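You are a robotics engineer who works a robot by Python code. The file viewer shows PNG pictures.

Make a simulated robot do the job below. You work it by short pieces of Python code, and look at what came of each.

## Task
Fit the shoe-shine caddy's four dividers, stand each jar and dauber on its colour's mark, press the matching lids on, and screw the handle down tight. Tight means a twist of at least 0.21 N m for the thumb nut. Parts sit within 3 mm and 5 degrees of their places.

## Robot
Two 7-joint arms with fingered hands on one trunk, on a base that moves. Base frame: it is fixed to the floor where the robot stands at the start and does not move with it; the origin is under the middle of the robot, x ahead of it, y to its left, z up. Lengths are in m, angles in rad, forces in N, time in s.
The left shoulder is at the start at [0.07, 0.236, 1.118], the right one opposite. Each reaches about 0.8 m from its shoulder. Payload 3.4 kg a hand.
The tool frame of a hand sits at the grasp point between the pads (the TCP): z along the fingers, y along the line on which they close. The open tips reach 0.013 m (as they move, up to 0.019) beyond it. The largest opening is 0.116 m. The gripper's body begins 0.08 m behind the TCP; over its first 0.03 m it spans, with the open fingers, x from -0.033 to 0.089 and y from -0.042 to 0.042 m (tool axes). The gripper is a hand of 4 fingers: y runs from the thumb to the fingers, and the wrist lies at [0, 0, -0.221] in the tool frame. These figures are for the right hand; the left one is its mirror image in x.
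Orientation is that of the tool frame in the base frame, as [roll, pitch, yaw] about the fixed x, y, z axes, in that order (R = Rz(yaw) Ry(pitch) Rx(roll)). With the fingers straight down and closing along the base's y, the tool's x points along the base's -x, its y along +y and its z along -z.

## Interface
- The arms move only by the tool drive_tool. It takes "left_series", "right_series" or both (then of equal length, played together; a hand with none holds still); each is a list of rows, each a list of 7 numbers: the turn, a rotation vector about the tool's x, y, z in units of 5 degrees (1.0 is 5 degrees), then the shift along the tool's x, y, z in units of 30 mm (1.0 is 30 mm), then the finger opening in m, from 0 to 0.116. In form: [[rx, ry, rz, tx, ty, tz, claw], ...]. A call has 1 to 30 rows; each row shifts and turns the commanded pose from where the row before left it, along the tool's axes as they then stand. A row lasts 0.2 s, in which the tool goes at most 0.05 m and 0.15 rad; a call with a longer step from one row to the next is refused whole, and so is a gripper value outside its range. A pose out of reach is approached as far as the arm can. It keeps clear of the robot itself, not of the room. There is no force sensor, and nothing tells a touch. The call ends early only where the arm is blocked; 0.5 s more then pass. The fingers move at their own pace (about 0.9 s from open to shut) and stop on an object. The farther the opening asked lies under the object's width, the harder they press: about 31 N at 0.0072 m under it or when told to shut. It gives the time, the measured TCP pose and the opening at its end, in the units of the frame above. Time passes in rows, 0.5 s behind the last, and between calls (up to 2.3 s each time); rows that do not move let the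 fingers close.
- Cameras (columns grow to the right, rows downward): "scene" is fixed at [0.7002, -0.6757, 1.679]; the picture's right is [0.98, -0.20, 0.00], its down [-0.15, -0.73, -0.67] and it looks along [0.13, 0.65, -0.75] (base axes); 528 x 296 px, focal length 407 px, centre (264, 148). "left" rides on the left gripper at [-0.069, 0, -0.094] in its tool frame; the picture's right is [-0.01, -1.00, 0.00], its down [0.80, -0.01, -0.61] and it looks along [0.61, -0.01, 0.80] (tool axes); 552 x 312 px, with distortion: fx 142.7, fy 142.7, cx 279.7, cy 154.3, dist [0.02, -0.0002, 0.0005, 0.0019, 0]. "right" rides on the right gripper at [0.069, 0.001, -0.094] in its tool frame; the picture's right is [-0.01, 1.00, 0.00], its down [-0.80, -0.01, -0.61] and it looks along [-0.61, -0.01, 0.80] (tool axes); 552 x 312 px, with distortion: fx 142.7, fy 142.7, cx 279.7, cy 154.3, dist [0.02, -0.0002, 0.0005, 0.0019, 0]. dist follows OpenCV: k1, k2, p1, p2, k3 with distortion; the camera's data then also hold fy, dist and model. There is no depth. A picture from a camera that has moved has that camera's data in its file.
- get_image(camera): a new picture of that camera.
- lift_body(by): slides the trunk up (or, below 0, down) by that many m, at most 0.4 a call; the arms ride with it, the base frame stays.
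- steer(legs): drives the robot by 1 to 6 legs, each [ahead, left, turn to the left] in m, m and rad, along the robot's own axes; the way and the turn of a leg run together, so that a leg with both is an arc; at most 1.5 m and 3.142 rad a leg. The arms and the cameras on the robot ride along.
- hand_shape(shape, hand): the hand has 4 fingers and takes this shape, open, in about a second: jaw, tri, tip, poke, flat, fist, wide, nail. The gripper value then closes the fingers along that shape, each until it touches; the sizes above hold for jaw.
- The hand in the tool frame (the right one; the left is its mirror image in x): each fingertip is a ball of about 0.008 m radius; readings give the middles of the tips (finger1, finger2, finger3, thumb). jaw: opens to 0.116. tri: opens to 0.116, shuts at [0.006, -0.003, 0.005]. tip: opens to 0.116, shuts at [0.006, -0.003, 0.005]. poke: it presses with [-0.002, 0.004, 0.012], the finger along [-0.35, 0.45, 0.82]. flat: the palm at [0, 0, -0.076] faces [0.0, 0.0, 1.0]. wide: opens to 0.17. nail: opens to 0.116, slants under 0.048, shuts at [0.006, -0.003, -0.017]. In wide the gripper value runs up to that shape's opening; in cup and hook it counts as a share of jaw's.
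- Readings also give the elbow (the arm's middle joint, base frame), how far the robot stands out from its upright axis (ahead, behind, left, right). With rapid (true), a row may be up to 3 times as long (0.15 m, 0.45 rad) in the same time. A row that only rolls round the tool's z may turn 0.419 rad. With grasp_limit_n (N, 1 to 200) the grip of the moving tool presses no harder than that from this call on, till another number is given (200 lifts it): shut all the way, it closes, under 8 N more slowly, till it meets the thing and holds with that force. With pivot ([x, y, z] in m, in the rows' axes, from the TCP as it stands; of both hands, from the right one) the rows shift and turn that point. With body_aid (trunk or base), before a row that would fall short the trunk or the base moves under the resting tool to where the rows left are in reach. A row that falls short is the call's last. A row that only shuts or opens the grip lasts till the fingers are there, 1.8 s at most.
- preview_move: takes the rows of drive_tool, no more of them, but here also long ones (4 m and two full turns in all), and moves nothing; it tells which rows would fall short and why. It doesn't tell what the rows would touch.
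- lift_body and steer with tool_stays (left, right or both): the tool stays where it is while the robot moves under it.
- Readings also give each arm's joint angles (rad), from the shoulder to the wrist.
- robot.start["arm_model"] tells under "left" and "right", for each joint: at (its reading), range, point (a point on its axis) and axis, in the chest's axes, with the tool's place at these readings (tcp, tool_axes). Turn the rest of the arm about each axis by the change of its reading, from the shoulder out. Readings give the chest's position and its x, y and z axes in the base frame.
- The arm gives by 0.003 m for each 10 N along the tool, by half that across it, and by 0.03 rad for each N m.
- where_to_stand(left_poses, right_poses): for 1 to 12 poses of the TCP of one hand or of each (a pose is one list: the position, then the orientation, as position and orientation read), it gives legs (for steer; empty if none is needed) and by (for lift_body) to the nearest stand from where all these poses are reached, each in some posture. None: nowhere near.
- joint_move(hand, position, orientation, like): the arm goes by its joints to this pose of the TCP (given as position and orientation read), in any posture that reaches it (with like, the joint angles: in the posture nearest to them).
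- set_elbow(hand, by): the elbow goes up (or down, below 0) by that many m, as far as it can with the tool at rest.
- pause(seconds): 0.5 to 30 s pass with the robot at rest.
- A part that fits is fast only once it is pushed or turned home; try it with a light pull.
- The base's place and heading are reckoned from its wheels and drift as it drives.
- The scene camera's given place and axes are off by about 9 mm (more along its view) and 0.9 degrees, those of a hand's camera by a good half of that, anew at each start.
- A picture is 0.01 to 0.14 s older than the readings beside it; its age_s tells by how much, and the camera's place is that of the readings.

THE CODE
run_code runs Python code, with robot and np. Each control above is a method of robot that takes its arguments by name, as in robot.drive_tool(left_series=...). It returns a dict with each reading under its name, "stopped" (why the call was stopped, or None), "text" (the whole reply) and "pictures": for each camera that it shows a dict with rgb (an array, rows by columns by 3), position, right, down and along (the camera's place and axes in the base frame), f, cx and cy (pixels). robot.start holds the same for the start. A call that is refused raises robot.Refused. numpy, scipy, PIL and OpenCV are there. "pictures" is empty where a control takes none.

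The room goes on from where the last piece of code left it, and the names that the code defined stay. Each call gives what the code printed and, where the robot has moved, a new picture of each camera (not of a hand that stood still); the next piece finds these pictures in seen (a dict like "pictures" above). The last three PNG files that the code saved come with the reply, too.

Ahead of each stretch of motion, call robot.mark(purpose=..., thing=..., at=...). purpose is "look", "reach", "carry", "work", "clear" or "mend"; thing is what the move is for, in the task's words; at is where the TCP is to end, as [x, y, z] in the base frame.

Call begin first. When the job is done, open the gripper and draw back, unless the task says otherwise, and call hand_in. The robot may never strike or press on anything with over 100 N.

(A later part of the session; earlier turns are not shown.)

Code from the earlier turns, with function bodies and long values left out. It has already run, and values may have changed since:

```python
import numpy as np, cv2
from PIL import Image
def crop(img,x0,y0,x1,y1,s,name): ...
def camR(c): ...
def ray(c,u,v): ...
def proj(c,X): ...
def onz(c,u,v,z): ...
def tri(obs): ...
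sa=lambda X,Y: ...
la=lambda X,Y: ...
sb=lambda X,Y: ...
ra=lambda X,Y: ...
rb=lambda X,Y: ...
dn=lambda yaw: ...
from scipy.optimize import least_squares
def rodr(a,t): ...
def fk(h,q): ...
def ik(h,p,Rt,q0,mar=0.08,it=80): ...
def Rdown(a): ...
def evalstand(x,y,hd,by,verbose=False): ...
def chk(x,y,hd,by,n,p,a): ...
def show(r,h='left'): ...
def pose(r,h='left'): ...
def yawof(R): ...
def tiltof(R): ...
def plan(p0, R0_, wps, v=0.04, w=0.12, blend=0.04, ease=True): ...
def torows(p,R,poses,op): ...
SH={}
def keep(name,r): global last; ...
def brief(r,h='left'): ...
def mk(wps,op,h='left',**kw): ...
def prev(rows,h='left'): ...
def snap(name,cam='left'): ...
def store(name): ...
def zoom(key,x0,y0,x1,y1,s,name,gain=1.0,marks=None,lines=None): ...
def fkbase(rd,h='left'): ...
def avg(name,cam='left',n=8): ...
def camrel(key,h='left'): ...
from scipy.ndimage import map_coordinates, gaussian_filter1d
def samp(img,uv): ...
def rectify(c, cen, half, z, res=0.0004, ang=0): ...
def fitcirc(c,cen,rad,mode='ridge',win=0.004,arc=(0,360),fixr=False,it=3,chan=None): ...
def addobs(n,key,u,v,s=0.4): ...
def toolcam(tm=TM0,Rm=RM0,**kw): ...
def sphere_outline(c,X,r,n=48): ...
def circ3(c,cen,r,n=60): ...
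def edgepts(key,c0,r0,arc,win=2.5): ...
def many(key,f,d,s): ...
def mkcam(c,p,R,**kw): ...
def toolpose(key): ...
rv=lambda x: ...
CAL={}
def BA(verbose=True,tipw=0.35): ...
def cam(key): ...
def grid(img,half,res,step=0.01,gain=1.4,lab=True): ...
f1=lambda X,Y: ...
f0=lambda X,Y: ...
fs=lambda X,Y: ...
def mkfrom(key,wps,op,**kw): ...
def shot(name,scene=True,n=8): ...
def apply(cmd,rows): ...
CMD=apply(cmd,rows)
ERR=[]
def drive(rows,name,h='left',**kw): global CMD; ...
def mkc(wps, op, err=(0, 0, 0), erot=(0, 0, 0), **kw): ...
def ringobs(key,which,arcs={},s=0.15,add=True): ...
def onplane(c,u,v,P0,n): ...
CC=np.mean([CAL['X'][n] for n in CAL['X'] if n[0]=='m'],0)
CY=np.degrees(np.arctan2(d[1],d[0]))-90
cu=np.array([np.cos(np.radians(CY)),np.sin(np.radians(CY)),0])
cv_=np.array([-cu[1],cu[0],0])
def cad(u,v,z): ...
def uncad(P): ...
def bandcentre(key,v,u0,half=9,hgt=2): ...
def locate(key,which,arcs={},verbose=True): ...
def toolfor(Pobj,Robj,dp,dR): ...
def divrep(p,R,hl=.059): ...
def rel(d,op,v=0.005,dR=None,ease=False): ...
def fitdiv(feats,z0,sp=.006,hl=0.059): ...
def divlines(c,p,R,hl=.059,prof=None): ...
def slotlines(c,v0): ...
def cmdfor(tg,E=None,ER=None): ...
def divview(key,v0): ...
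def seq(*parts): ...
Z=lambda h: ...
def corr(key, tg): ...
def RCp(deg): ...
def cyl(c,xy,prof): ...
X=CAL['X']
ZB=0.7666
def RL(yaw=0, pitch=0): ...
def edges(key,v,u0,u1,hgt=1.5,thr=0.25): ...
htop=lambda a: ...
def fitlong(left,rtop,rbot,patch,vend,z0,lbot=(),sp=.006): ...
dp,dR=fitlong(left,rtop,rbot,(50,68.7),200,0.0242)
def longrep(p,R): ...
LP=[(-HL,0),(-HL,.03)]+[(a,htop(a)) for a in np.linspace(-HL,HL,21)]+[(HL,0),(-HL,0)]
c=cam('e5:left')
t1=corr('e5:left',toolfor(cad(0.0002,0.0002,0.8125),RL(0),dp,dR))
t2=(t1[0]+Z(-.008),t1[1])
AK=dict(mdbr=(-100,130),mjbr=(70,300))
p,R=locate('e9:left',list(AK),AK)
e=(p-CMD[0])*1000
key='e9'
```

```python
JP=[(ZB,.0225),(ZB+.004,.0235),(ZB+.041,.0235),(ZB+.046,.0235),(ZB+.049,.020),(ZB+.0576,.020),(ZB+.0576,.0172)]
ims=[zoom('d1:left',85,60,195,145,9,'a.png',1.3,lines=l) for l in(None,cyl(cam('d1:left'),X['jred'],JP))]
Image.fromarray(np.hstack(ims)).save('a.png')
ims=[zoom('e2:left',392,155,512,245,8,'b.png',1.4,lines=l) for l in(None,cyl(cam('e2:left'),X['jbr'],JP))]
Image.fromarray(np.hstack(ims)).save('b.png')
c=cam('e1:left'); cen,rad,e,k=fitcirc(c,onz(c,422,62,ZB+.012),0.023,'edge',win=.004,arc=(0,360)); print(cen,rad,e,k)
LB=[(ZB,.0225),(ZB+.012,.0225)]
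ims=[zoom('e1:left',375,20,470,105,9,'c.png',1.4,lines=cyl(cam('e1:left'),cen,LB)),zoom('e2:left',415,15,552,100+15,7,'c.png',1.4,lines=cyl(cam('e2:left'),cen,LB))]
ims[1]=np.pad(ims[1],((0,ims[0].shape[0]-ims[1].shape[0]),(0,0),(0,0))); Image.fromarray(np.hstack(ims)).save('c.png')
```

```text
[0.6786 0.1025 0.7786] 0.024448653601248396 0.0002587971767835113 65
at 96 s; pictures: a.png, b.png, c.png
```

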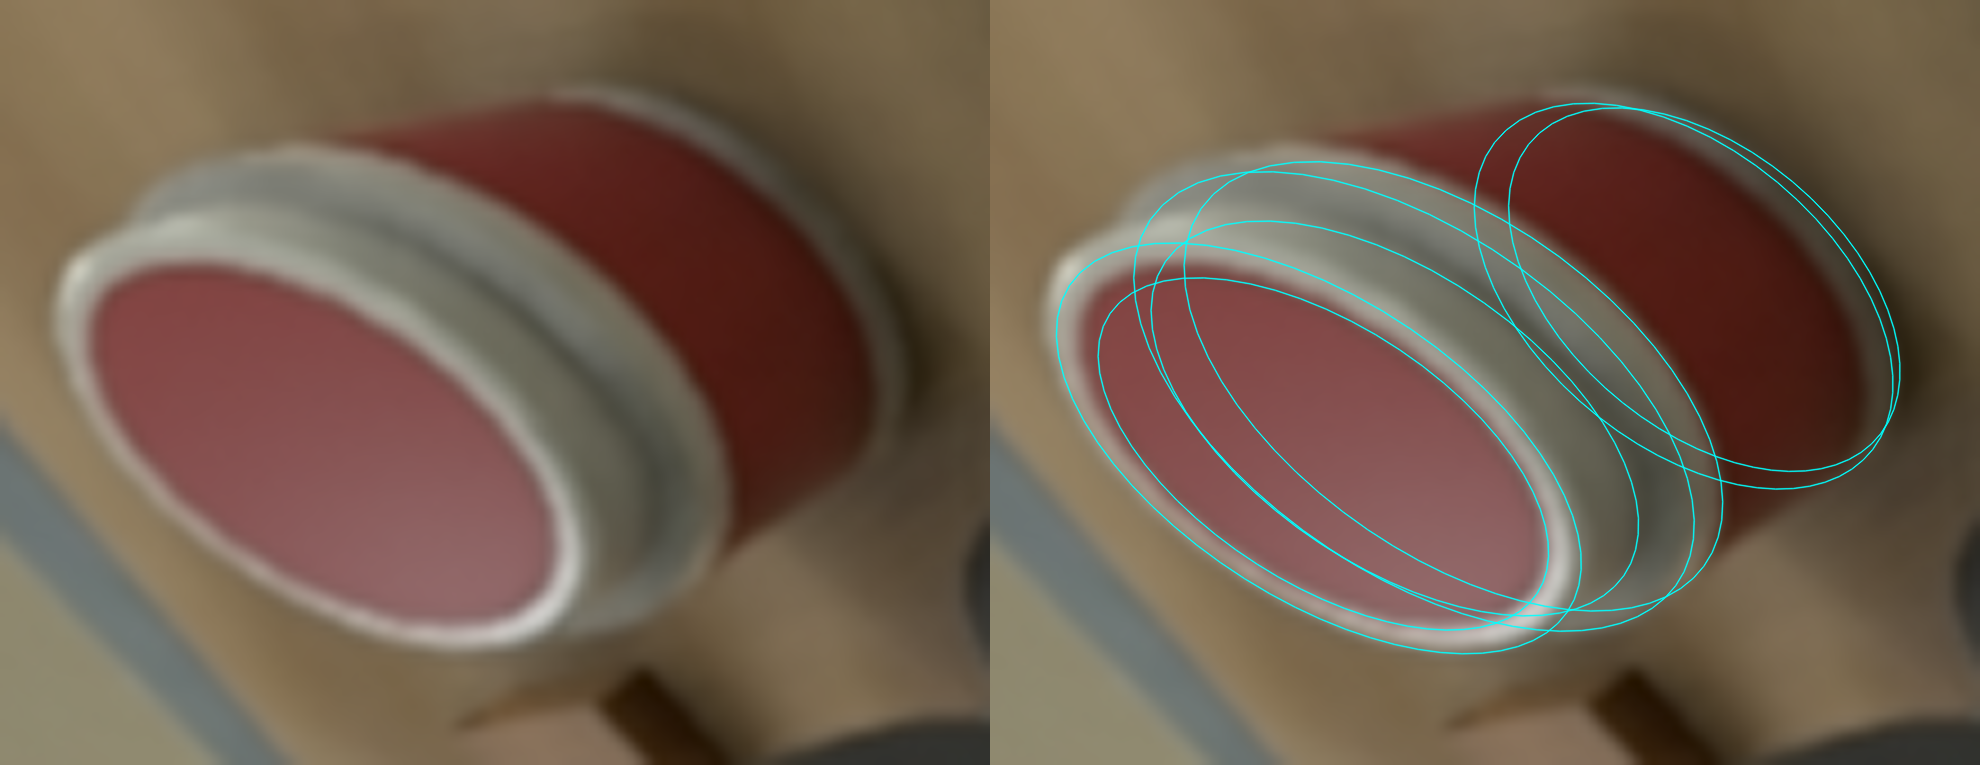

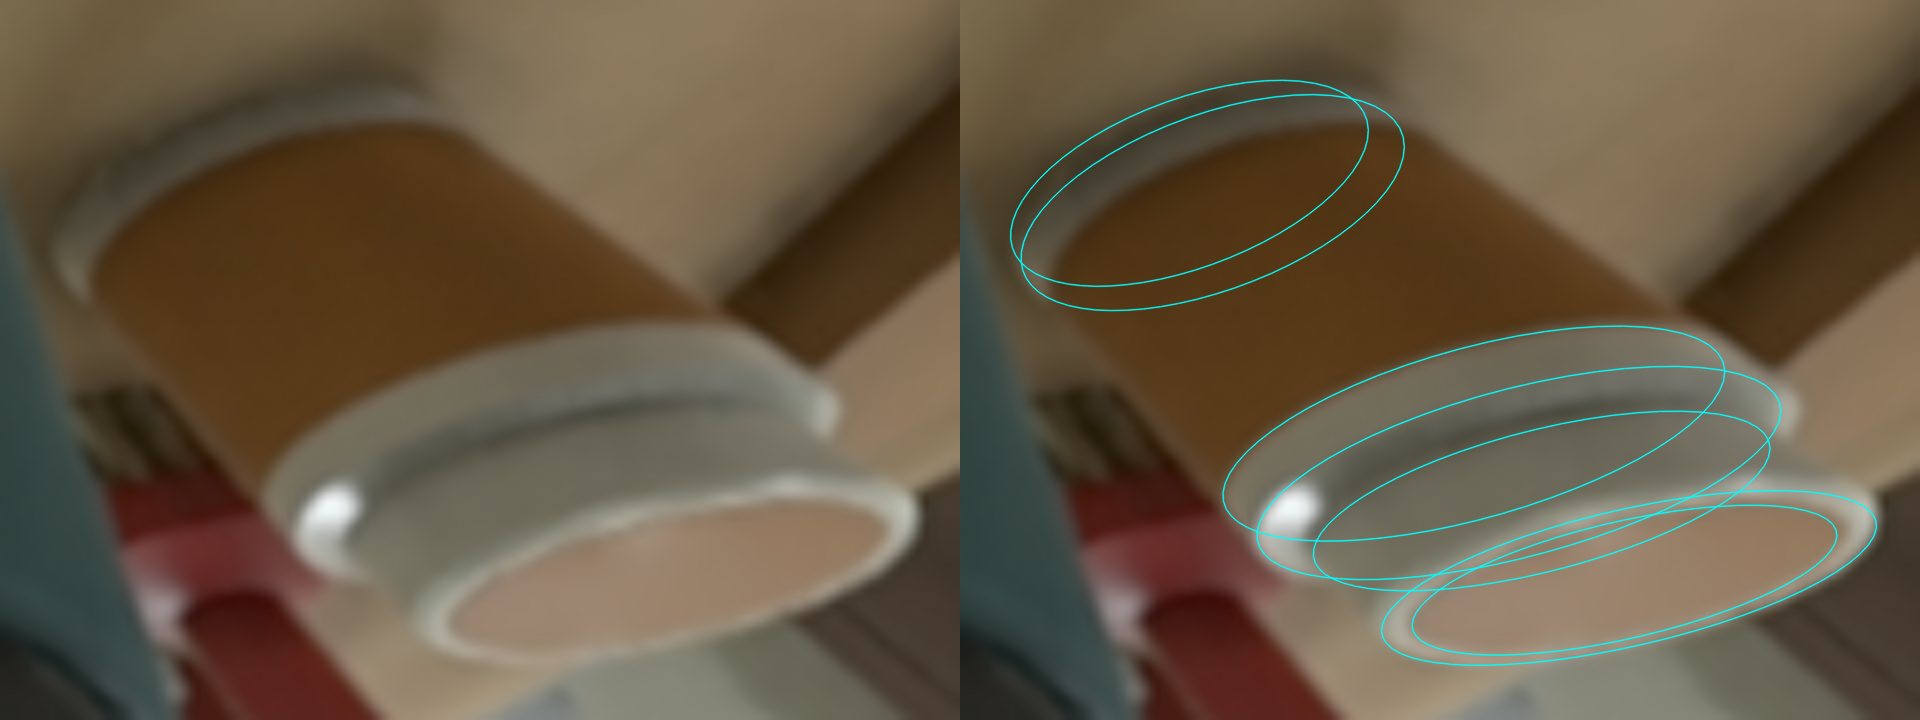

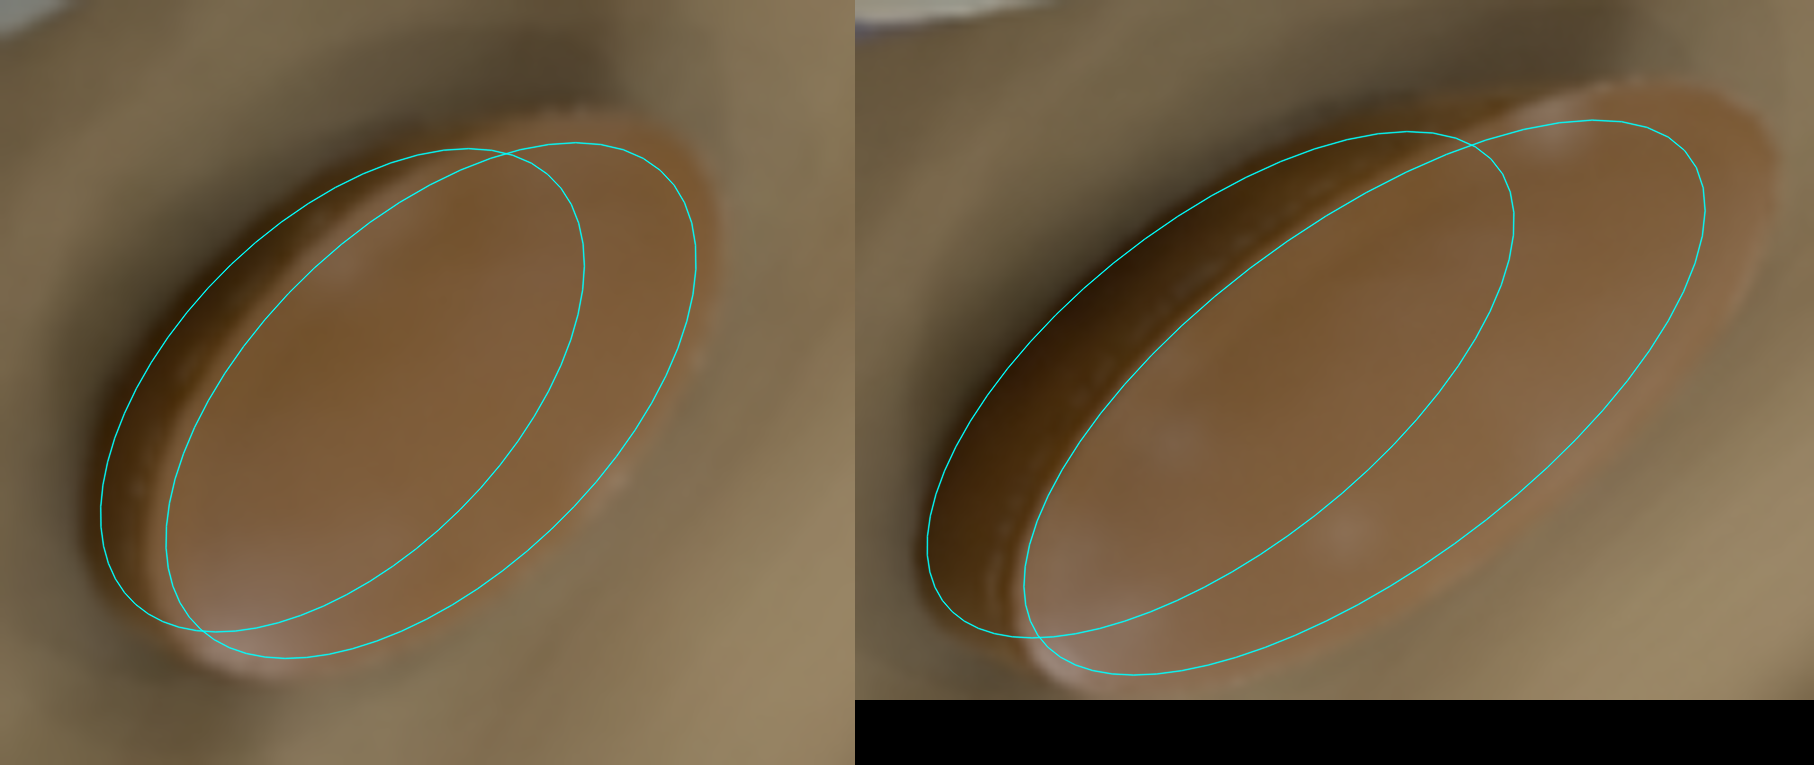

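```python
robot.mark(purpose='clear',thing='long divider',at=(CMD[0]+Z(.19)).tolist())
r=drive(seq(([(CMD[0]+Z(.003),CMD[1])],0.0),('grip',0.02),([(CMD[0]+[0,-.002,.05],CMD[1])],0.02,dict(v=.026,ease=False))),'e10'); shot('e10',False,4)
def lift(by,name):
    global CMD
    r=robot.lift_body(by=by); keep(name,r); brief(r); CMD=(CMD[0]+Z(by),CMD[1]); p,R=pose(r); print('   meas-cmd',np.round((p-CMD[0])*1000,1)); return r
lift(0.14,'e11'); shot('e11')
Ry=lambda d:rv([0,np.radians(d),0])
ZJ=0.8252
g=np.r_[X['jblk'][:2],ZJ]; RG=Rdown(98)@Ry(2)
rows=seq(([((0.87,-0.06,0.965),Rdown(94)),(g+[0.02,-0.005,.085],RG),(g+Z(.05),RG)],0.046,dict(v=.04,blend=.04))); print(len(rows)); prev(rows)
zoom('e11:left',150,0,420,200,5,'a.png',1.4)
```

```text
t 97.4 stop None p [ 0.991  -0.1316  0.8399] yaw 89.73 lean [ 2.5  -0.07] w 0.0211 q [1.108, 1.035, -1.398, 1.695, -1.868, 1.344, -2.231] elb [0.7736, 0.0882, 1.1228] chest [0.4562, -0.3057, 1.1962]
   meas-cmd [-0.6  0.3  0.9] [ 0.01 -0.39  0.34]
e10 pose [ 0.9916 -0.1319  0.8403] yaw 89.66 lean [ 2.49 -0.1 ] tips [[-0.0185, 0.0179, 0.0057], [0.0184, 0.0175, 0.0031], [0.0186, -0.0179, 0.0051], [-0.0185, -0.0183, 0.0044]]
t 99.7 stop None p [ 0.991  -0.1309  0.9794] yaw 89.73 lean [ 2.5  -0.07] w 0.021 q [1.119, 1.035, -1.421, 1.689, -1.862, 1.333, -2.231] elb [0.7776, 0.086, 1.2743] chest [0.4548, -0.3039, 1.3401]
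   meas-cmd [-0.6  1.   0.4]
e11 pose [ 0.9915 -0.1314  0.9798] yaw 89.65 lean [ 2.38 -0.06] tips [[-0.0185, 0.0179, 0.0057], [0.0184, 0.0175, 0.0031], [0.0186, -0.0179, 0.0051], [-0.0185, -0.0183, 0.0044]]
10
preview: every row is in reach
left fingertips at the last pose, as now bent (base frame): [[0.744, 0.004, 0.869], [0.739, 0.041, 0.871], [0.703, 0.036, 0.87], [0.709, 0.0, 0.87]]
at 100 s; pictures: scene, right, left, a.png
```

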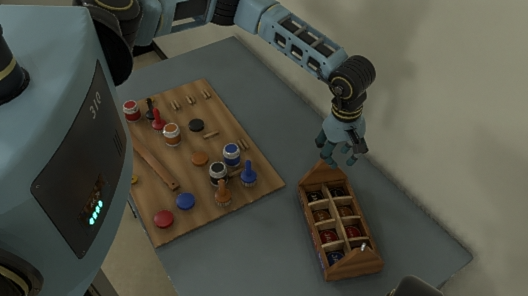

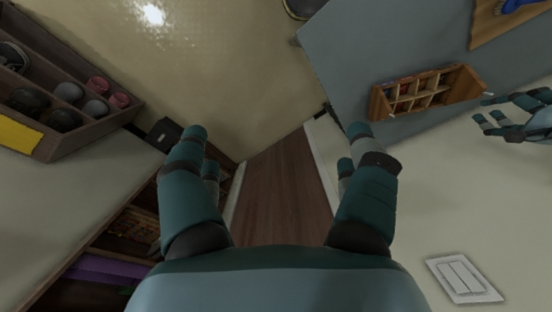

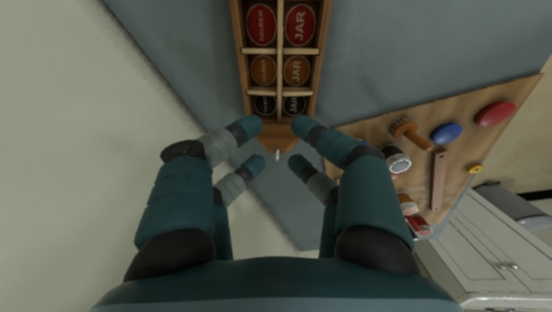

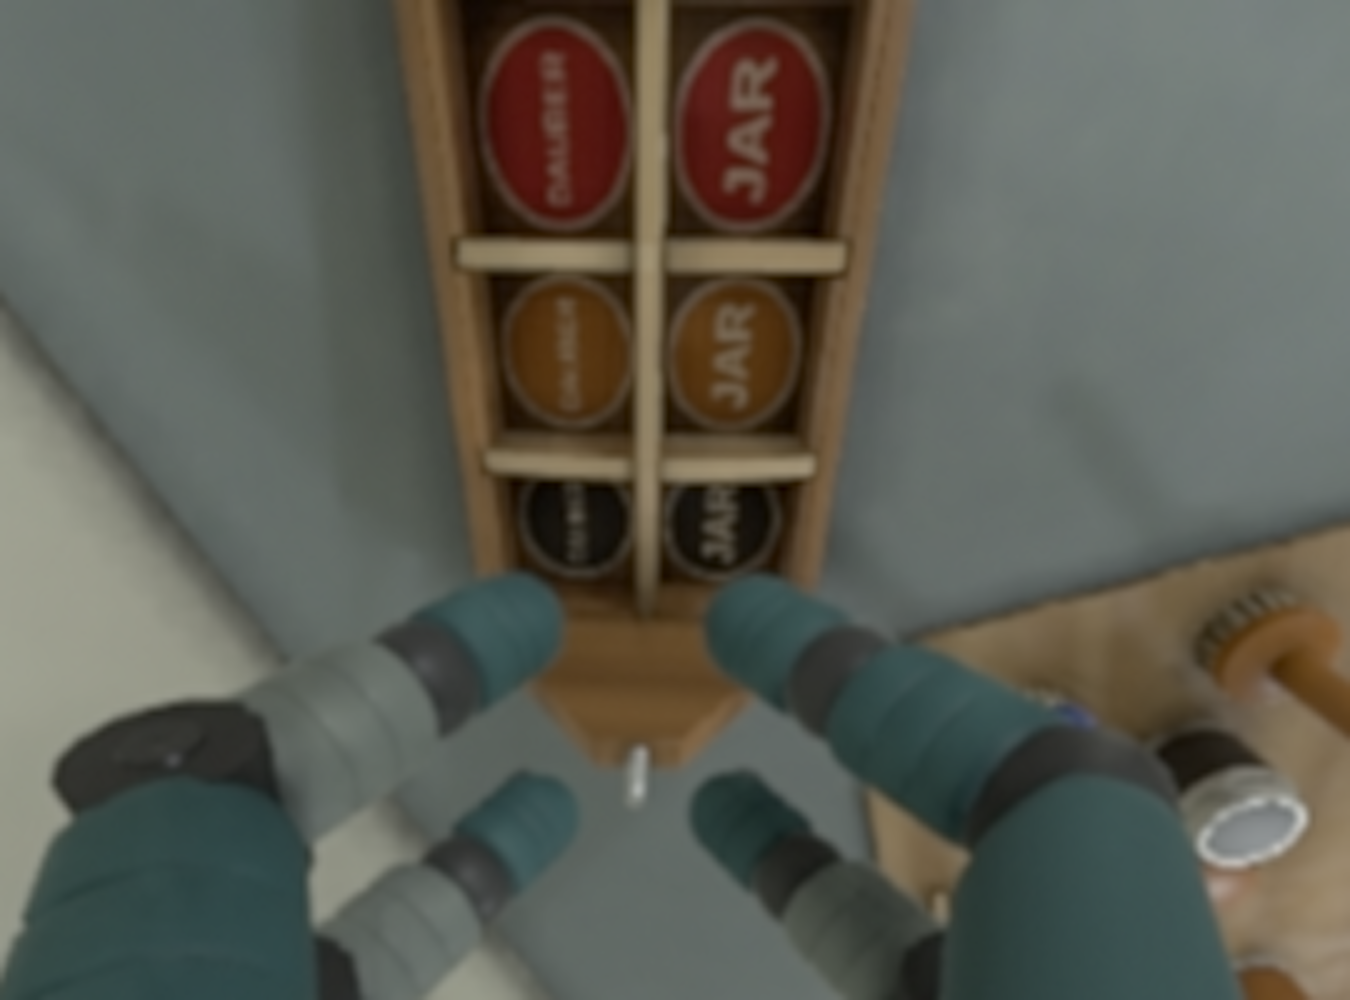

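```python
def jarview(key,cen,z=None,name='c.png',rad=0.0175):
    c=cam(key); z=cen[2] if z is None else z
    q,rr,e,k=fitcirc(c,np.r_[cen[:2],z],rad,'edge',win=0.0035,chan=(1,1,1)); print('top',q,round(rr,4),round(e,5),k,'off',np.round((q-cen)[:2]*1000,1))
    zoom(key,215,70,340,195,7,name,1.4,lines=cyl(c,q,[(z,rr),(z-.0576,.024)])); return q
robot.mark(purpose='reach',thing='black jar',at=g.tolist())
r=drive(rows,'f1'); p,R=shot('f1'); q=jarview('f1:left',X['jblk'])
```

```text
t 102.3 stop None p [0.7254 0.0183 0.8747] yaw 98.15 lean [0.06 1.86] w 0.0455 q [0.677, 1.698, -1.782, 2.262, -2.416, 0.757, -1.803] elb [0.634, 0.1766, 1.3382] chest [0.455, -0.3042, 1.3344]
   meas-cmd [ 1.6 -2.3 -0.5] [-0.12 -0.34  0.14]
f1 pose [0.7258 0.0182 0.8745] yaw 98.12 lean [-0.01  1.84] tips [[-0.0193, 0.031, 0.0055], [0.0196, 0.0311, 0.0043], [0.0184, -0.0312, 0.0049], [-0.0185, -0.0312, 0.0048]]
top [0.7233 0.0194 0.8242] 0.0175 0.00014 71 off [-0.5 -1.2]
at 102 s; pictures: scene, left, c.png
```

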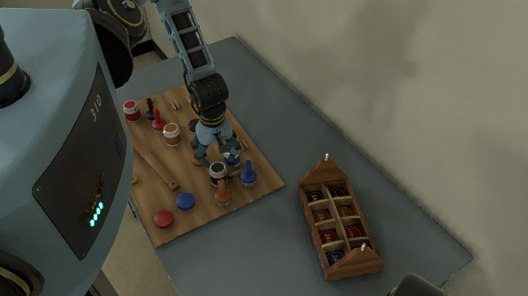

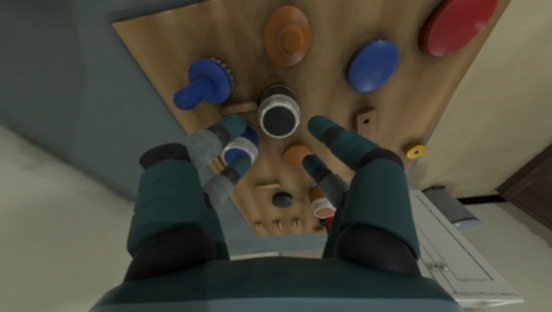

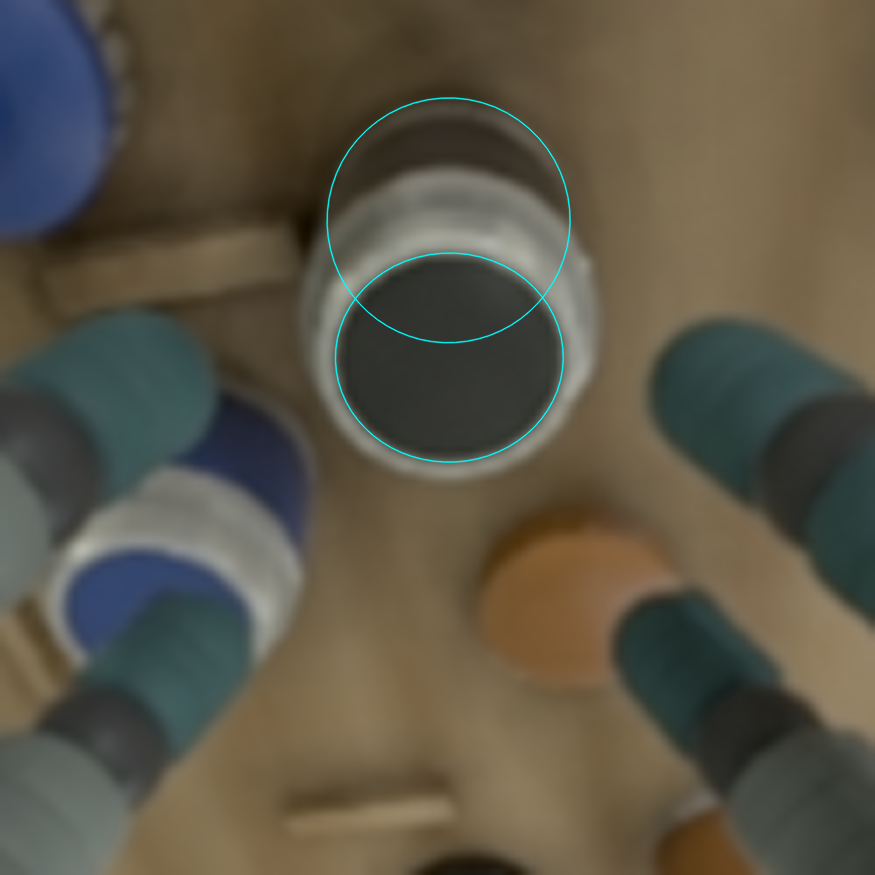

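```python
g=np.r_[q[:2],ZJ]; G=corr('f1:left',(g,RG))
r=drive(seq(([G],0.040,dict(v=.016))),'f2'); p,R=shot('f2',False,4); q2=jarview('f2:left',q); print('tool-jar',np.round((p-np.r_[q2[:2],ZJ])*1000,1))
```

```text
t 103.8 stop None p [0.7209 0.0214 0.8247] yaw 98.15 lean [-0.06  1.84] w 0.039 q [0.623, 1.546, -1.824, 2.1, -2.519, 0.682, -1.7] elb [0.6571, 0.1681, 1.3045] chest [0.4553, -0.3042, 1.3344]
   meas-cmd [-0.5 -0.4 -1.2] [-0.27 -0.5   0.25]
f2 pose [0.7222 0.0217 0.8253] yaw 98.11 lean [-0.03  1.82] tips [[-0.0183, 0.0287, 0.0048], [0.0186, 0.0282, 0.0055], [0.0188, -0.0287, 0.0045], [-0.018, -0.0283, 0.0051]]
top [0.7239 0.0194 0.8242] 0.0174 7e-05 71 off [ 0.6 -0. ]
tool-jar [-1.7  2.4  0.1]
at 104 s; pictures: scene, left, c.png
```

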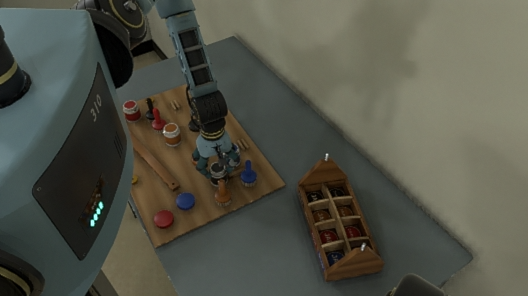

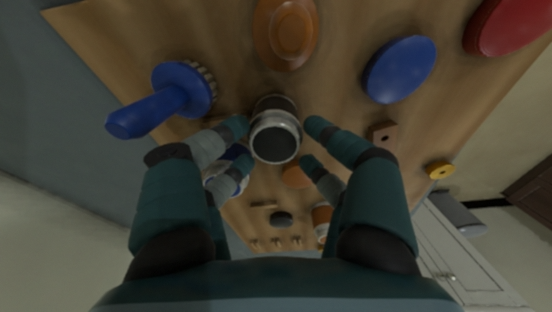

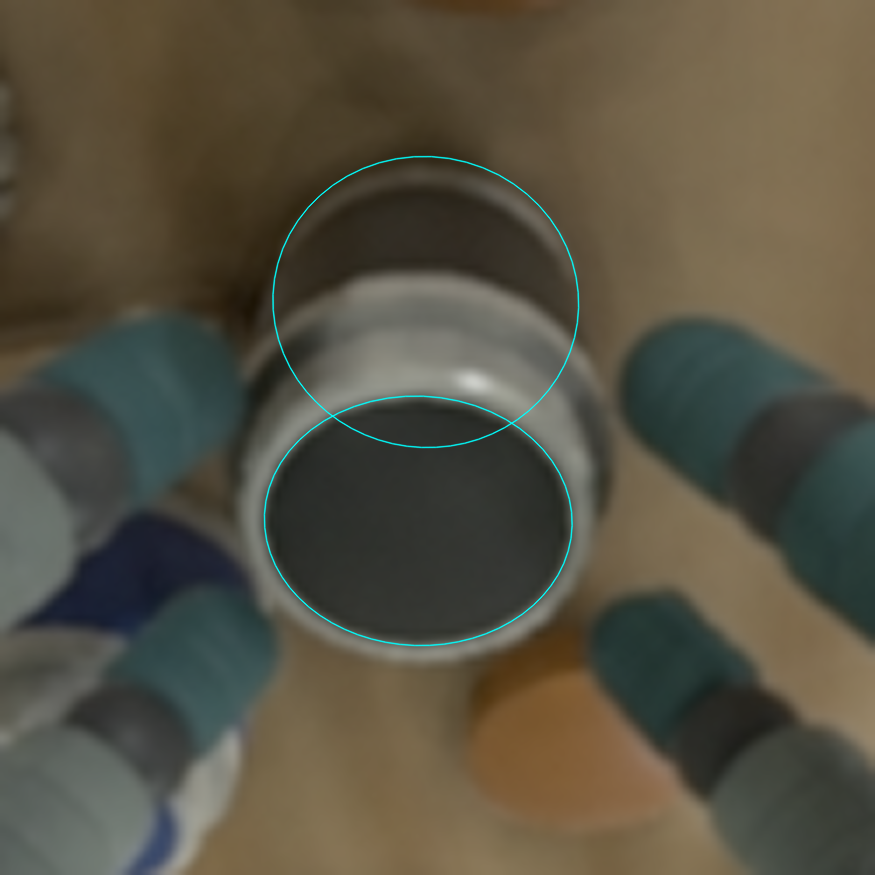

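```python
G=corr('f2:left',(np.r_[q2[:2],ZJ],RG))
r=drive(seq(([G],0.036),('grip',0.0)),'f3',grasp_limit_n=15); p,R=shot('f3',False,6)
def inhand_jar(key,name='c.png'):
    c=toolcam(CAL['tm'],CAL['Rm'],rgb=SH[key]['rgb'])
    # the top disc has a known radius, which gives its depth
    z=0.001
    for i in range(3):
        q,rr,e,k=fitcirc(c,[0,0,z] if i==0 else np.r_[q[:2],z],0.01745,'edge',win=0.0035,chan=(1,1,1)); z=c['position'][2]+(z-c['position'][2])*0.01745/rr
        q[:2]=c['position'][:2]+(q[:2]-c['position'][:2])*0.01745/rr
    q[2]=z; print('disc in hand',np.round(q*1000,1),round(e,5),k)
    zoom(key,215,70,340,195,7,name,1.4,lines=cyl(c,q,[(z,.01745),(z+.0576,.0235)])); return q
qh=inhand_jar('f3:left'); inhand_jar('f2:left','b.png')
```

```text
t 105.1 stop None p [0.7237 0.0185 0.8254] yaw 98.09 lean [-0.53  2.3 ] w 0.0211 q [0.628, 1.532, -1.817, 2.098, -2.501, 0.707, -1.705] elb [0.6595, 0.1679, 1.3001] chest [0.4552, -0.3043, 1.3344]
   meas-cmd [ 0.6 -1.  -0.4] [ 0.02 -0.28  0.31]
f3 pose [0.7243 0.0185 0.8256] yaw 98.06 lean [-0.54  2.34] tips [[-0.0193, 0.018, 0.0033], [0.0182, 0.0195, 0.0036], [0.0185, -0.0183, 0.004], [-0.0189, -0.0182, 0.0036]]
disc in hand [ 0.9 -0.   2.3] 0.00017 64
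disc in hand [-1.9  1.4  2.4] 0.00015 71
at 105 s; pictures: scene, left, c.png, b.png
```

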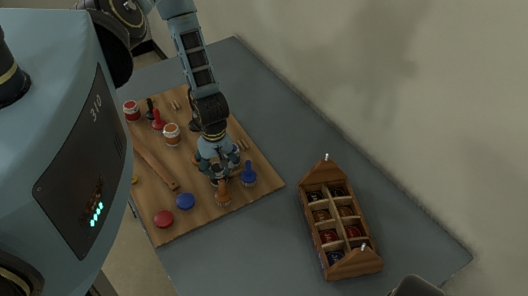

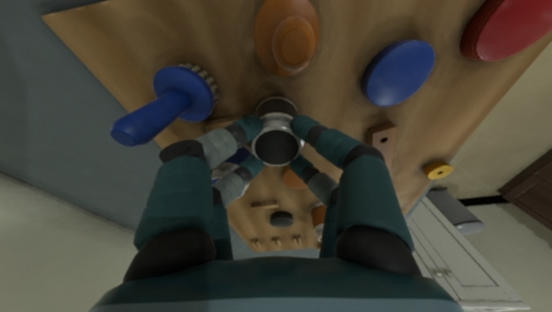

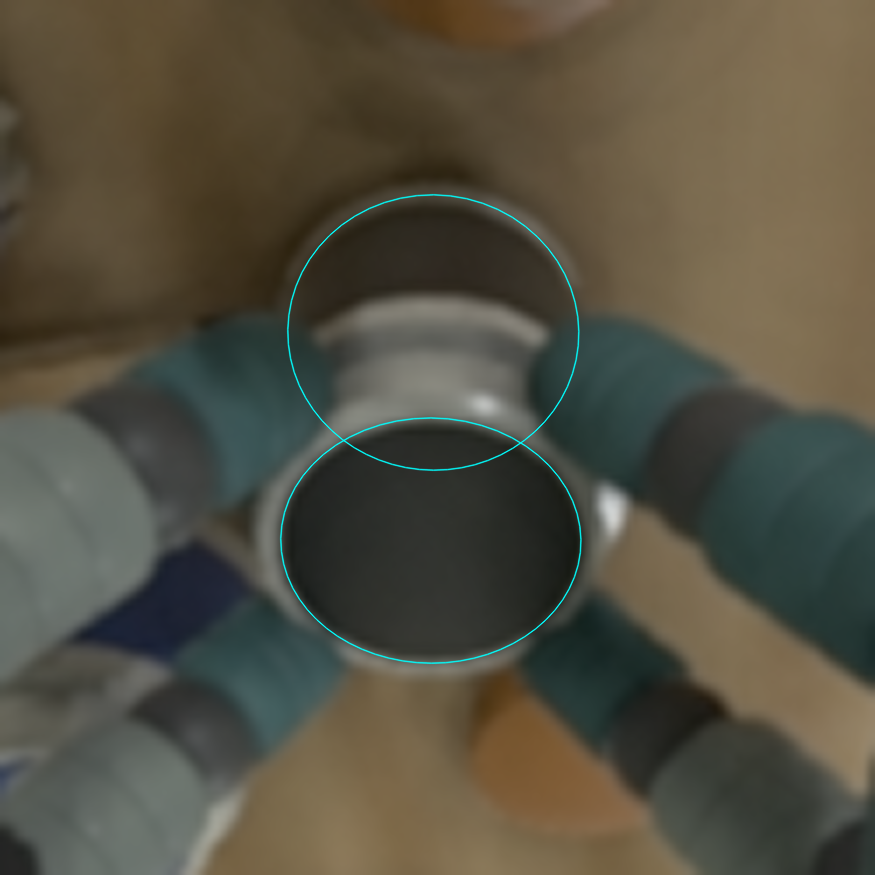

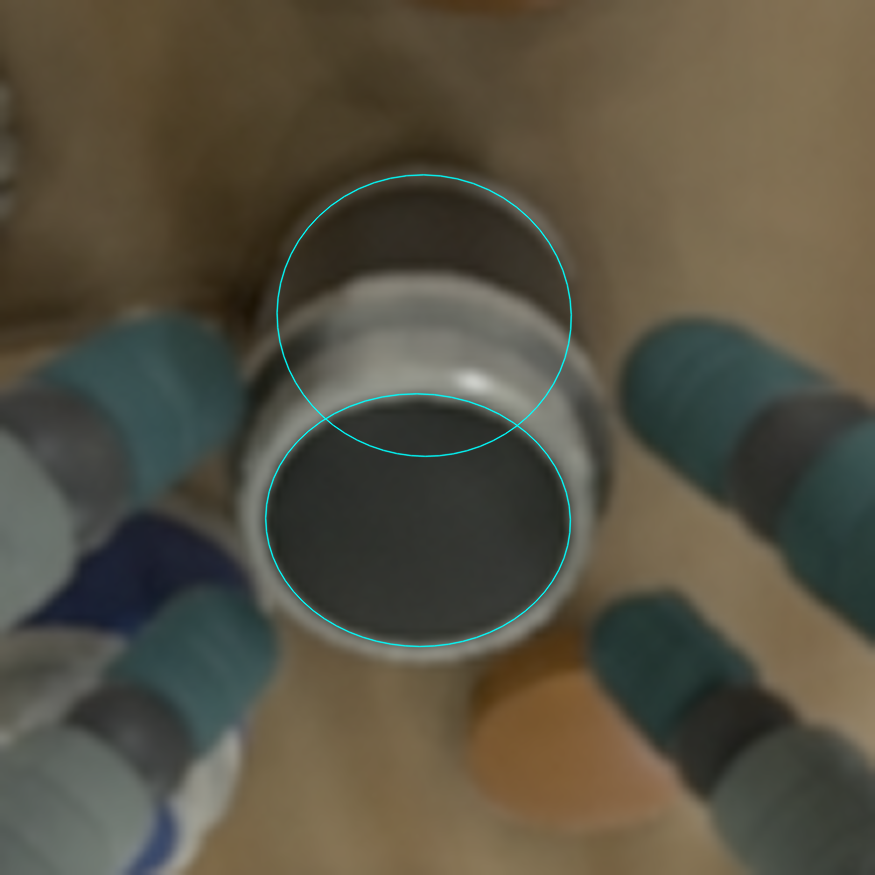

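```python
def cell(n): return np.r_[CAL['X']['m'+n][:2],0]
E0=np.array([0.0005,0.0015,0.0008]); ER0=np.array([0,-.25,.2])
RP=Rdown(CY+90)@Ry(2.3); t=cell('jblk')-0.003*cv_+Z(0.877)
tg=cmdfor((t,RP))
rows=seq(([(CMD[0]+Z(.02),CMD[1])],0.0,dict(v=.01,ease=False)),
  ([(CMD[0]+[.012,-.004,.112],CMD[1]),((0.86,-0.075,0.945),tg[1]),(tg[0]+[0,-.004,.065],tg[1]),(tg[0]+Z(.02),tg[1])],0.0,dict(v=.036,blend=.03)),([tg],0.0,dict(v=.008,ease=False))); print(len(rows)); prev(rows)
robot.mark(purpose='carry',thing='black jar',at=(cell('jblk')+Z(.83)).tolist())
r=drive(rows,'f4'); shot('f4')
AK=dict(mdbr=(0,360),mjbr=(150,390),mdred=(20,160),mjred=(20,160))
p,R=locate('f4:left',list(AK),AK); print((p-CMD[0])*1000); qh=inhand_jar('f4:left')
```

```text
18
preview: every row is in reach
left fingertips at the last pose, as now bent (base frame): [[0.983, -0.121, 0.872], [0.984, -0.084, 0.873], [0.947, -0.083, 0.873], [0.947, -0.121, 0.872]]
t 109.2 stop None p [ 0.9645 -0.0999  0.8766] yaw 89.78 lean [-0.03  2.23] w 0.0204 q [0.956, 0.991, -1.503, 1.555, -1.948, 1.154, -2.257] elb [0.7706, 0.0815, 1.2412] chest [0.4549, -0.3048, 1.3376]
   meas-cmd [0.3 2.7 0.4] [-0.07 -0.22  0.23]
f4 pose [ 0.9649 -0.1005  0.8775] yaw 89.83 lean [-0.02  2.28] tips [[-0.0187, 0.0168, 0.0042], [0.0191, 0.0173, 0.0053], [0.0185, -0.0183, 0.004], [-0.02, -0.0165, 0.0044]]
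locate [ 1.21 -1.03  0.22] [-0.04 -0.06 -0.24] rms 4.34 4
[1.8302 1.0715 1.566 ]
disc in hand [ 0.4 -0.2  1.8] 0.00017 68
at 109 s; pictures: scene, left, c.png
```

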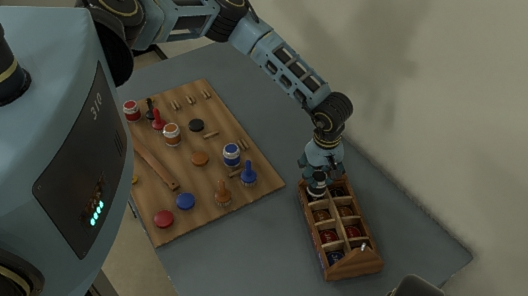

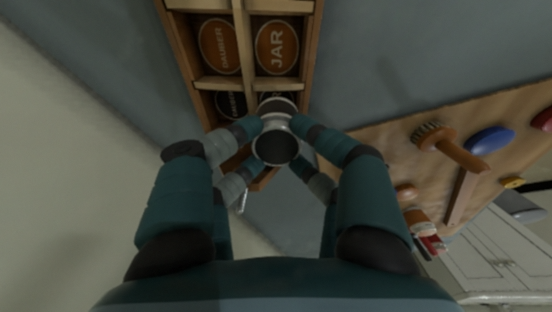

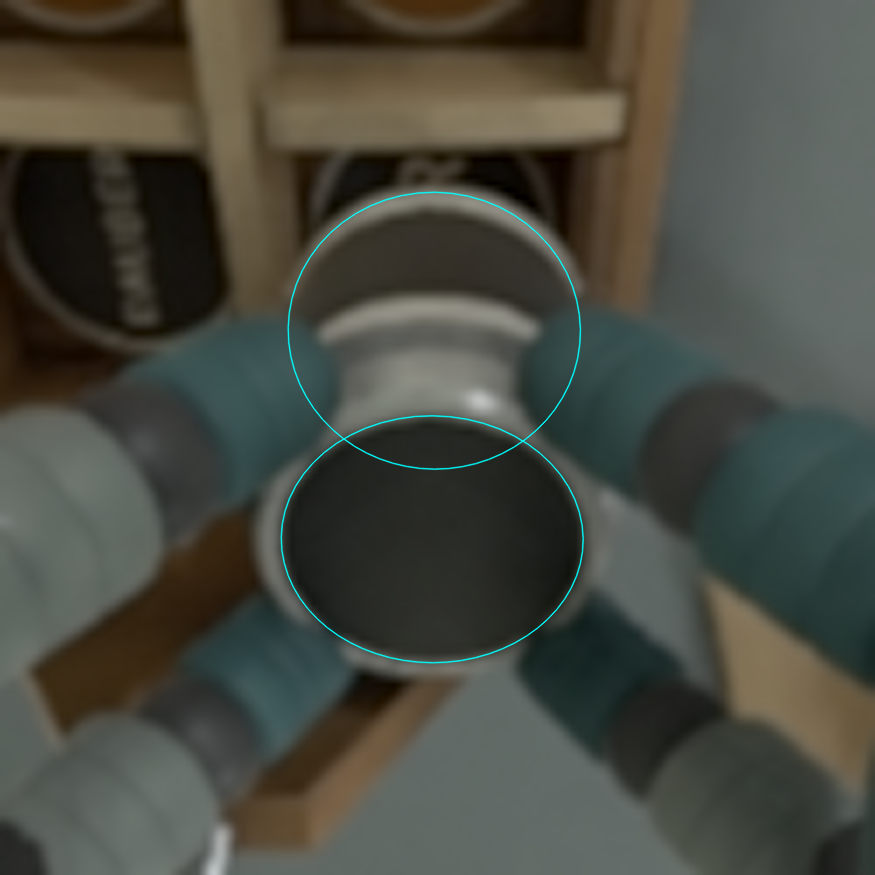

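```python
PLACED={}   # name -> list of (z0,z1,r) stacked cylinders at the mark
def solid(Q):
    # Q: n x 3 in caddy coordinates; is the point inside the caddy or its contents
    u,v,z=Q[...,0],Q[...,1],Q[...,2]; au,av=np.abs(u),np.abs(v); m=0.0012
    s=(au<.003+m)&(av<.12)&(z<.8105-.009*(av/.119)**1.8+m)
    s|=(np.minimum(av,np.abs(av-.0597))<.003+m)&(au<.06)&(z<.8105-.009*(au/.059)**1.8+m)
    s|=((au>.056-m)|(av>.1155-m))&(au<.068)&(av<.134)&(z<.8005+m)
    s|=(av>.1195-m)&(av<.134)&(z<np.minimum(.886,.886-(au-.012)*1.5)+m)
    for n,L in PLACED.items():
        c=uncad(CAL['X']['m'+n]); d=np.hypot(u-c[0],v-c[1])
        for z0,z1,rr in L: s|=(d<rr+.002)&(z>z0)&(z<z1+m)
    return s
def handhit(Qt,tips,held=()):
    s=np.zeros(Qt.shape[:-1],bool)
    for t in tips:
        t=np.array(t); sg=np.sign(t[1]) or 1; kn=np.array([t[0],sg*(0.035+0.5*abs(t[1])),-0.03]); b=np.array([t[0],sg*.03,-.085])
        for A,B,rr in((t,kn,.0125),(kn,b,.016)):
            d=B-A; w=np.clip(((Qt-A)@d)/(d@d),0,1); s|=np.linalg.norm(Qt-A-w[...,None]*d,axis=-1)<rr
    for (x,y,z0,z1,rr) in held: s|=(np.hypot(Qt[...,0]-x,Qt[...,1]-y)<rr+.002)&(Qt[...,2]>z0)&(Qt[...,2]<z1)
    return s
def locate2(key,held=(),draw=None):
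    p0,R0_=toolpose(key); CAL['cams'].pop(key,None); c=cam(key); tips=SH[key]['read']['left_fingertips']
    th=np.radians(np.arange(0,360,4.)); dirs=np.stack([np.cos(th),np.sin(th),0*th],1); C=[];D=[]
    for n in CAL['X']:
        if n[0]=='m' and n[1:] not in PLACED: C.append(np.tile(CAL['X'][n],(len(th),1))); D.append(dirs)
    C=np.vstack(C); D=np.vstack(D); ok=np.ones(len(C),bool); tt=np.linspace(0.01,.9,140)[None,:,None]
    for rr in(.0215,.025):
        Pw=C+D*rr; S=Pw[:,None]+(c['position']-Pw)[:,None]*tt; q=S-CC
        ok&=~solid(np.stack([q@cu,q@cv_,S[...,2]],-1))[:,2:].any(1); ok&=~handhit((S-p0)@R0_,tips,held).any(1)
        uv=proj(c,Pw); ok&=(uv[:,0]>4)&(uv[:,0]<548)&(uv[:,1]>4)&(uv[:,1]<250)&((Pw-c['position'])@c['along']>0.02)
    C,D=C[ok],D[ok]; x=np.zeros(6)
    def camx(x): R=rv(x[3:])@R0_; return mkcam(c,p0+x[:3]+R@CAL['tm'],R@CAL['Rm'])
    for win in(.003,.0018):
        cc=camx(x); rr=.02315+np.linspace(-win,win,31); G=C[:,None]+D[:,None]*rr[None,:,None]; uv=proj(cc,G.reshape(-1,3)).reshape(len(C),31,2)
        s=gaussian_filter1d(samp(c['rgb'],uv).min(2),1.5,axis=1); j=s[:,1:-1].argmax(1)+1; i=np.arange(len(C))
        den=np.minimum(s[i,j-1]-2*s[i,j]+s[i,j+1],-1e-9); off=(0.5*(s[i,j-1]-s[i,j+1])/den).clip(-1,1)
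        good=(j>1)&(j<29)&(s[i,j]>1.15*np.maximum(s[:,0],s[:,-1])); U=(uv[i,j]+off[:,None]*(uv[i,j+1]-uv[i,j-1])/2)[good]; Cg=C[good]
        K=np.array([[c['f'],0,c['cx']],[0,c['fy'],c['cy']],[0,0,1]]); N=np.c_[cv2.undistortPoints(U[:,None].astype(float),K,np.array(c['dist'],float))[:,0],np.ones(len(U))]
        def f(x):
            cc=camx(x); d=N@camR(cc).T; Pw=cc['position']+d*((Cg[:,2]-cc['position'][2])/d[:,2])[:,None]
            e=(np.linalg.norm((Pw-Cg)[:,:2],axis=1)-.02315)/.0002
            return np.r_[x/np.array([.002,.002,.0006,.0015,.0015,.003]),e/(1+e*e/2)**.25*.4]
        o=least_squares(f,x,x_scale=1e-3); x=o.x
    p=p0+x[:3]; R=rv(x[3:])@R0_; print('locate',np.round(x[:3]*1000,2),np.round(np.degrees(x[3:]),2),'pts',len(U),'med',round(float(np.median(np.abs(o.fun[6:]))/.4*.2),2))
    CAL['tp'][key]=(p,R); CAL['cams'][key]=camx(x)
    if draw: zoom(key,100,0,460,200,4,draw,1.4,marks=U[::2])
    return p,R
HJ=[(0,0,0,.06,.025)]
p,R=locate2('f4:left',HJ,'a.png'); print((p-CMD[0])*1000,'jar-mark',np.round((p+R@qh-CAL['X']['mjblk'])*1000,1))
```

```text
locate [-0.35 -0.79  0.11] [-0.01  0.02  0.  ] pts 188 med 0.1
[0.2762 1.3148 1.4509] jar-mark [ -0.4  -2.7 103.2]
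at 109 s; pictures: a.png
```

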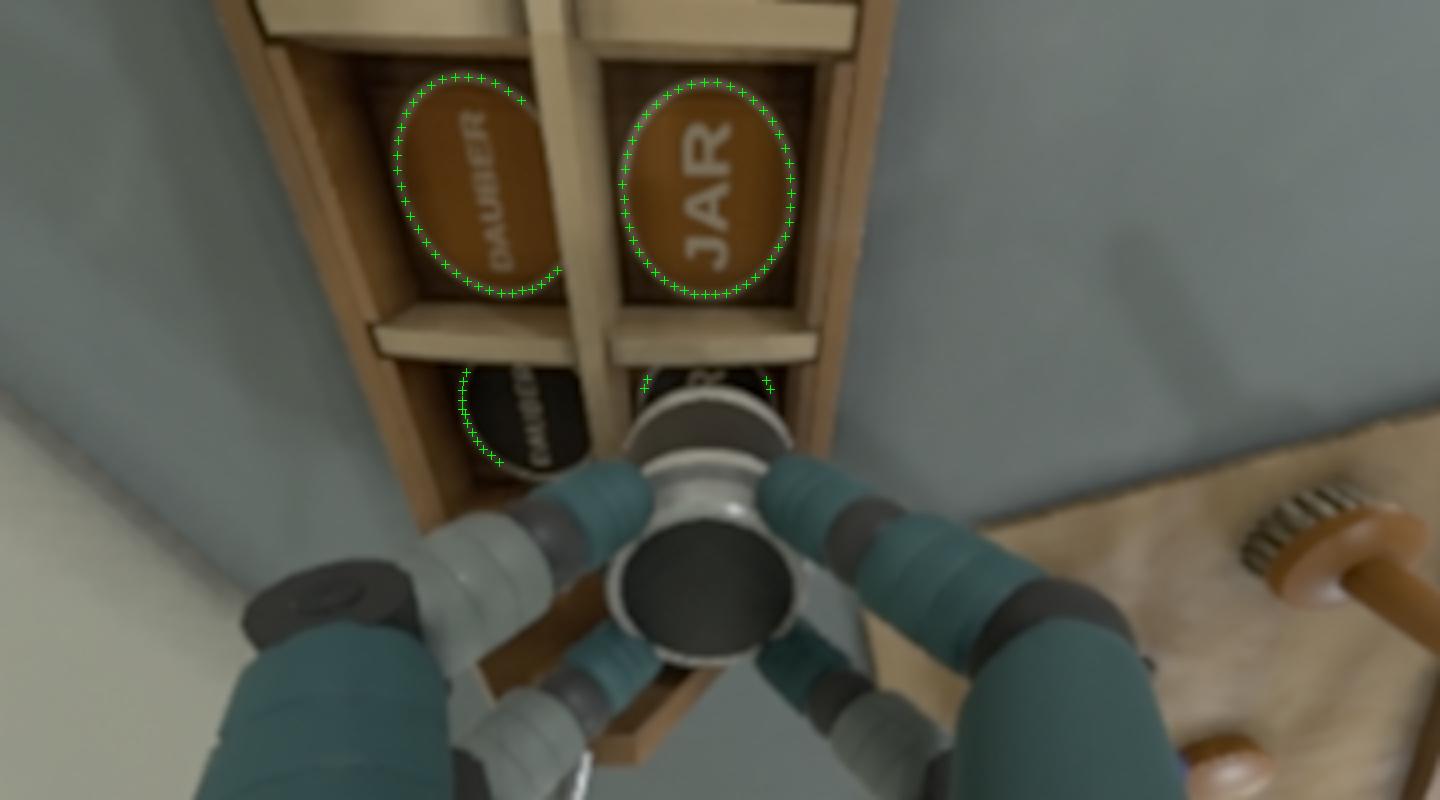

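```python
ZD=0.8277   # top disc's height when the jar stands in the caddy
def jar_to(key,n,z,off=(0,0),Rt=None):
    p,R=CAL['tp'][key]; Rt=R if Rt is None else Rt
    return corr(key,(cell(n)+Z(z)+[off[0],off[1],0]-Rt@qh,Rt))
t1=jar_to('f4:left','jblk',0.870,(0,-.0004)); t2=jar_to('f4:left','jblk',ZD+.004,(0,-.0004))
r=drive(seq(([t1],0.0,dict(v=.007,ease=False)),([t2],0.0,dict(v=.010))),'f5'); shot('f5',False,6)
p,R=locate2('f5:left',HJ); qh=inhand_jar('f5:left'); print((p-CMD[0])*1000,'jar-mark',np.round((p+R@qh-cell('jblk'))*1000,1))
```

```text
t 111.0 stop None p [ 0.9663 -0.0999  0.8337] yaw 89.78 lean [-0.03  2.23] w 0.0204 q [0.897, 0.908, -1.522, 1.403, -1.963, 1.063, -2.297] elb [0.7702, 0.0646, 1.2205] chest [0.455, -0.305, 1.3376]
   meas-cmd [1.7 0.4 1.6] [-0.07 -0.22  0.23]
f5 pose [ 0.9664 -0.0996  0.8332] yaw 89.79 lean [-0.05  2.23] tips [[-0.0187, 0.0168, 0.0042], [0.0191, 0.0173, 0.0053], [0.0185, -0.0183, 0.004], [-0.02, -0.0165, 0.0044]]
locate [0.07 0.3  0.64] [-0.   -0.    0.02] pts 165 med 0.06
disc in hand [ 0.4 -0.2  1.9] 0.00021 69
[1.7927 0.996  1.744 ] jar-mark [  1.5  -0.7 831.9]
at 111 s; pictures: scene, left, c.png
```

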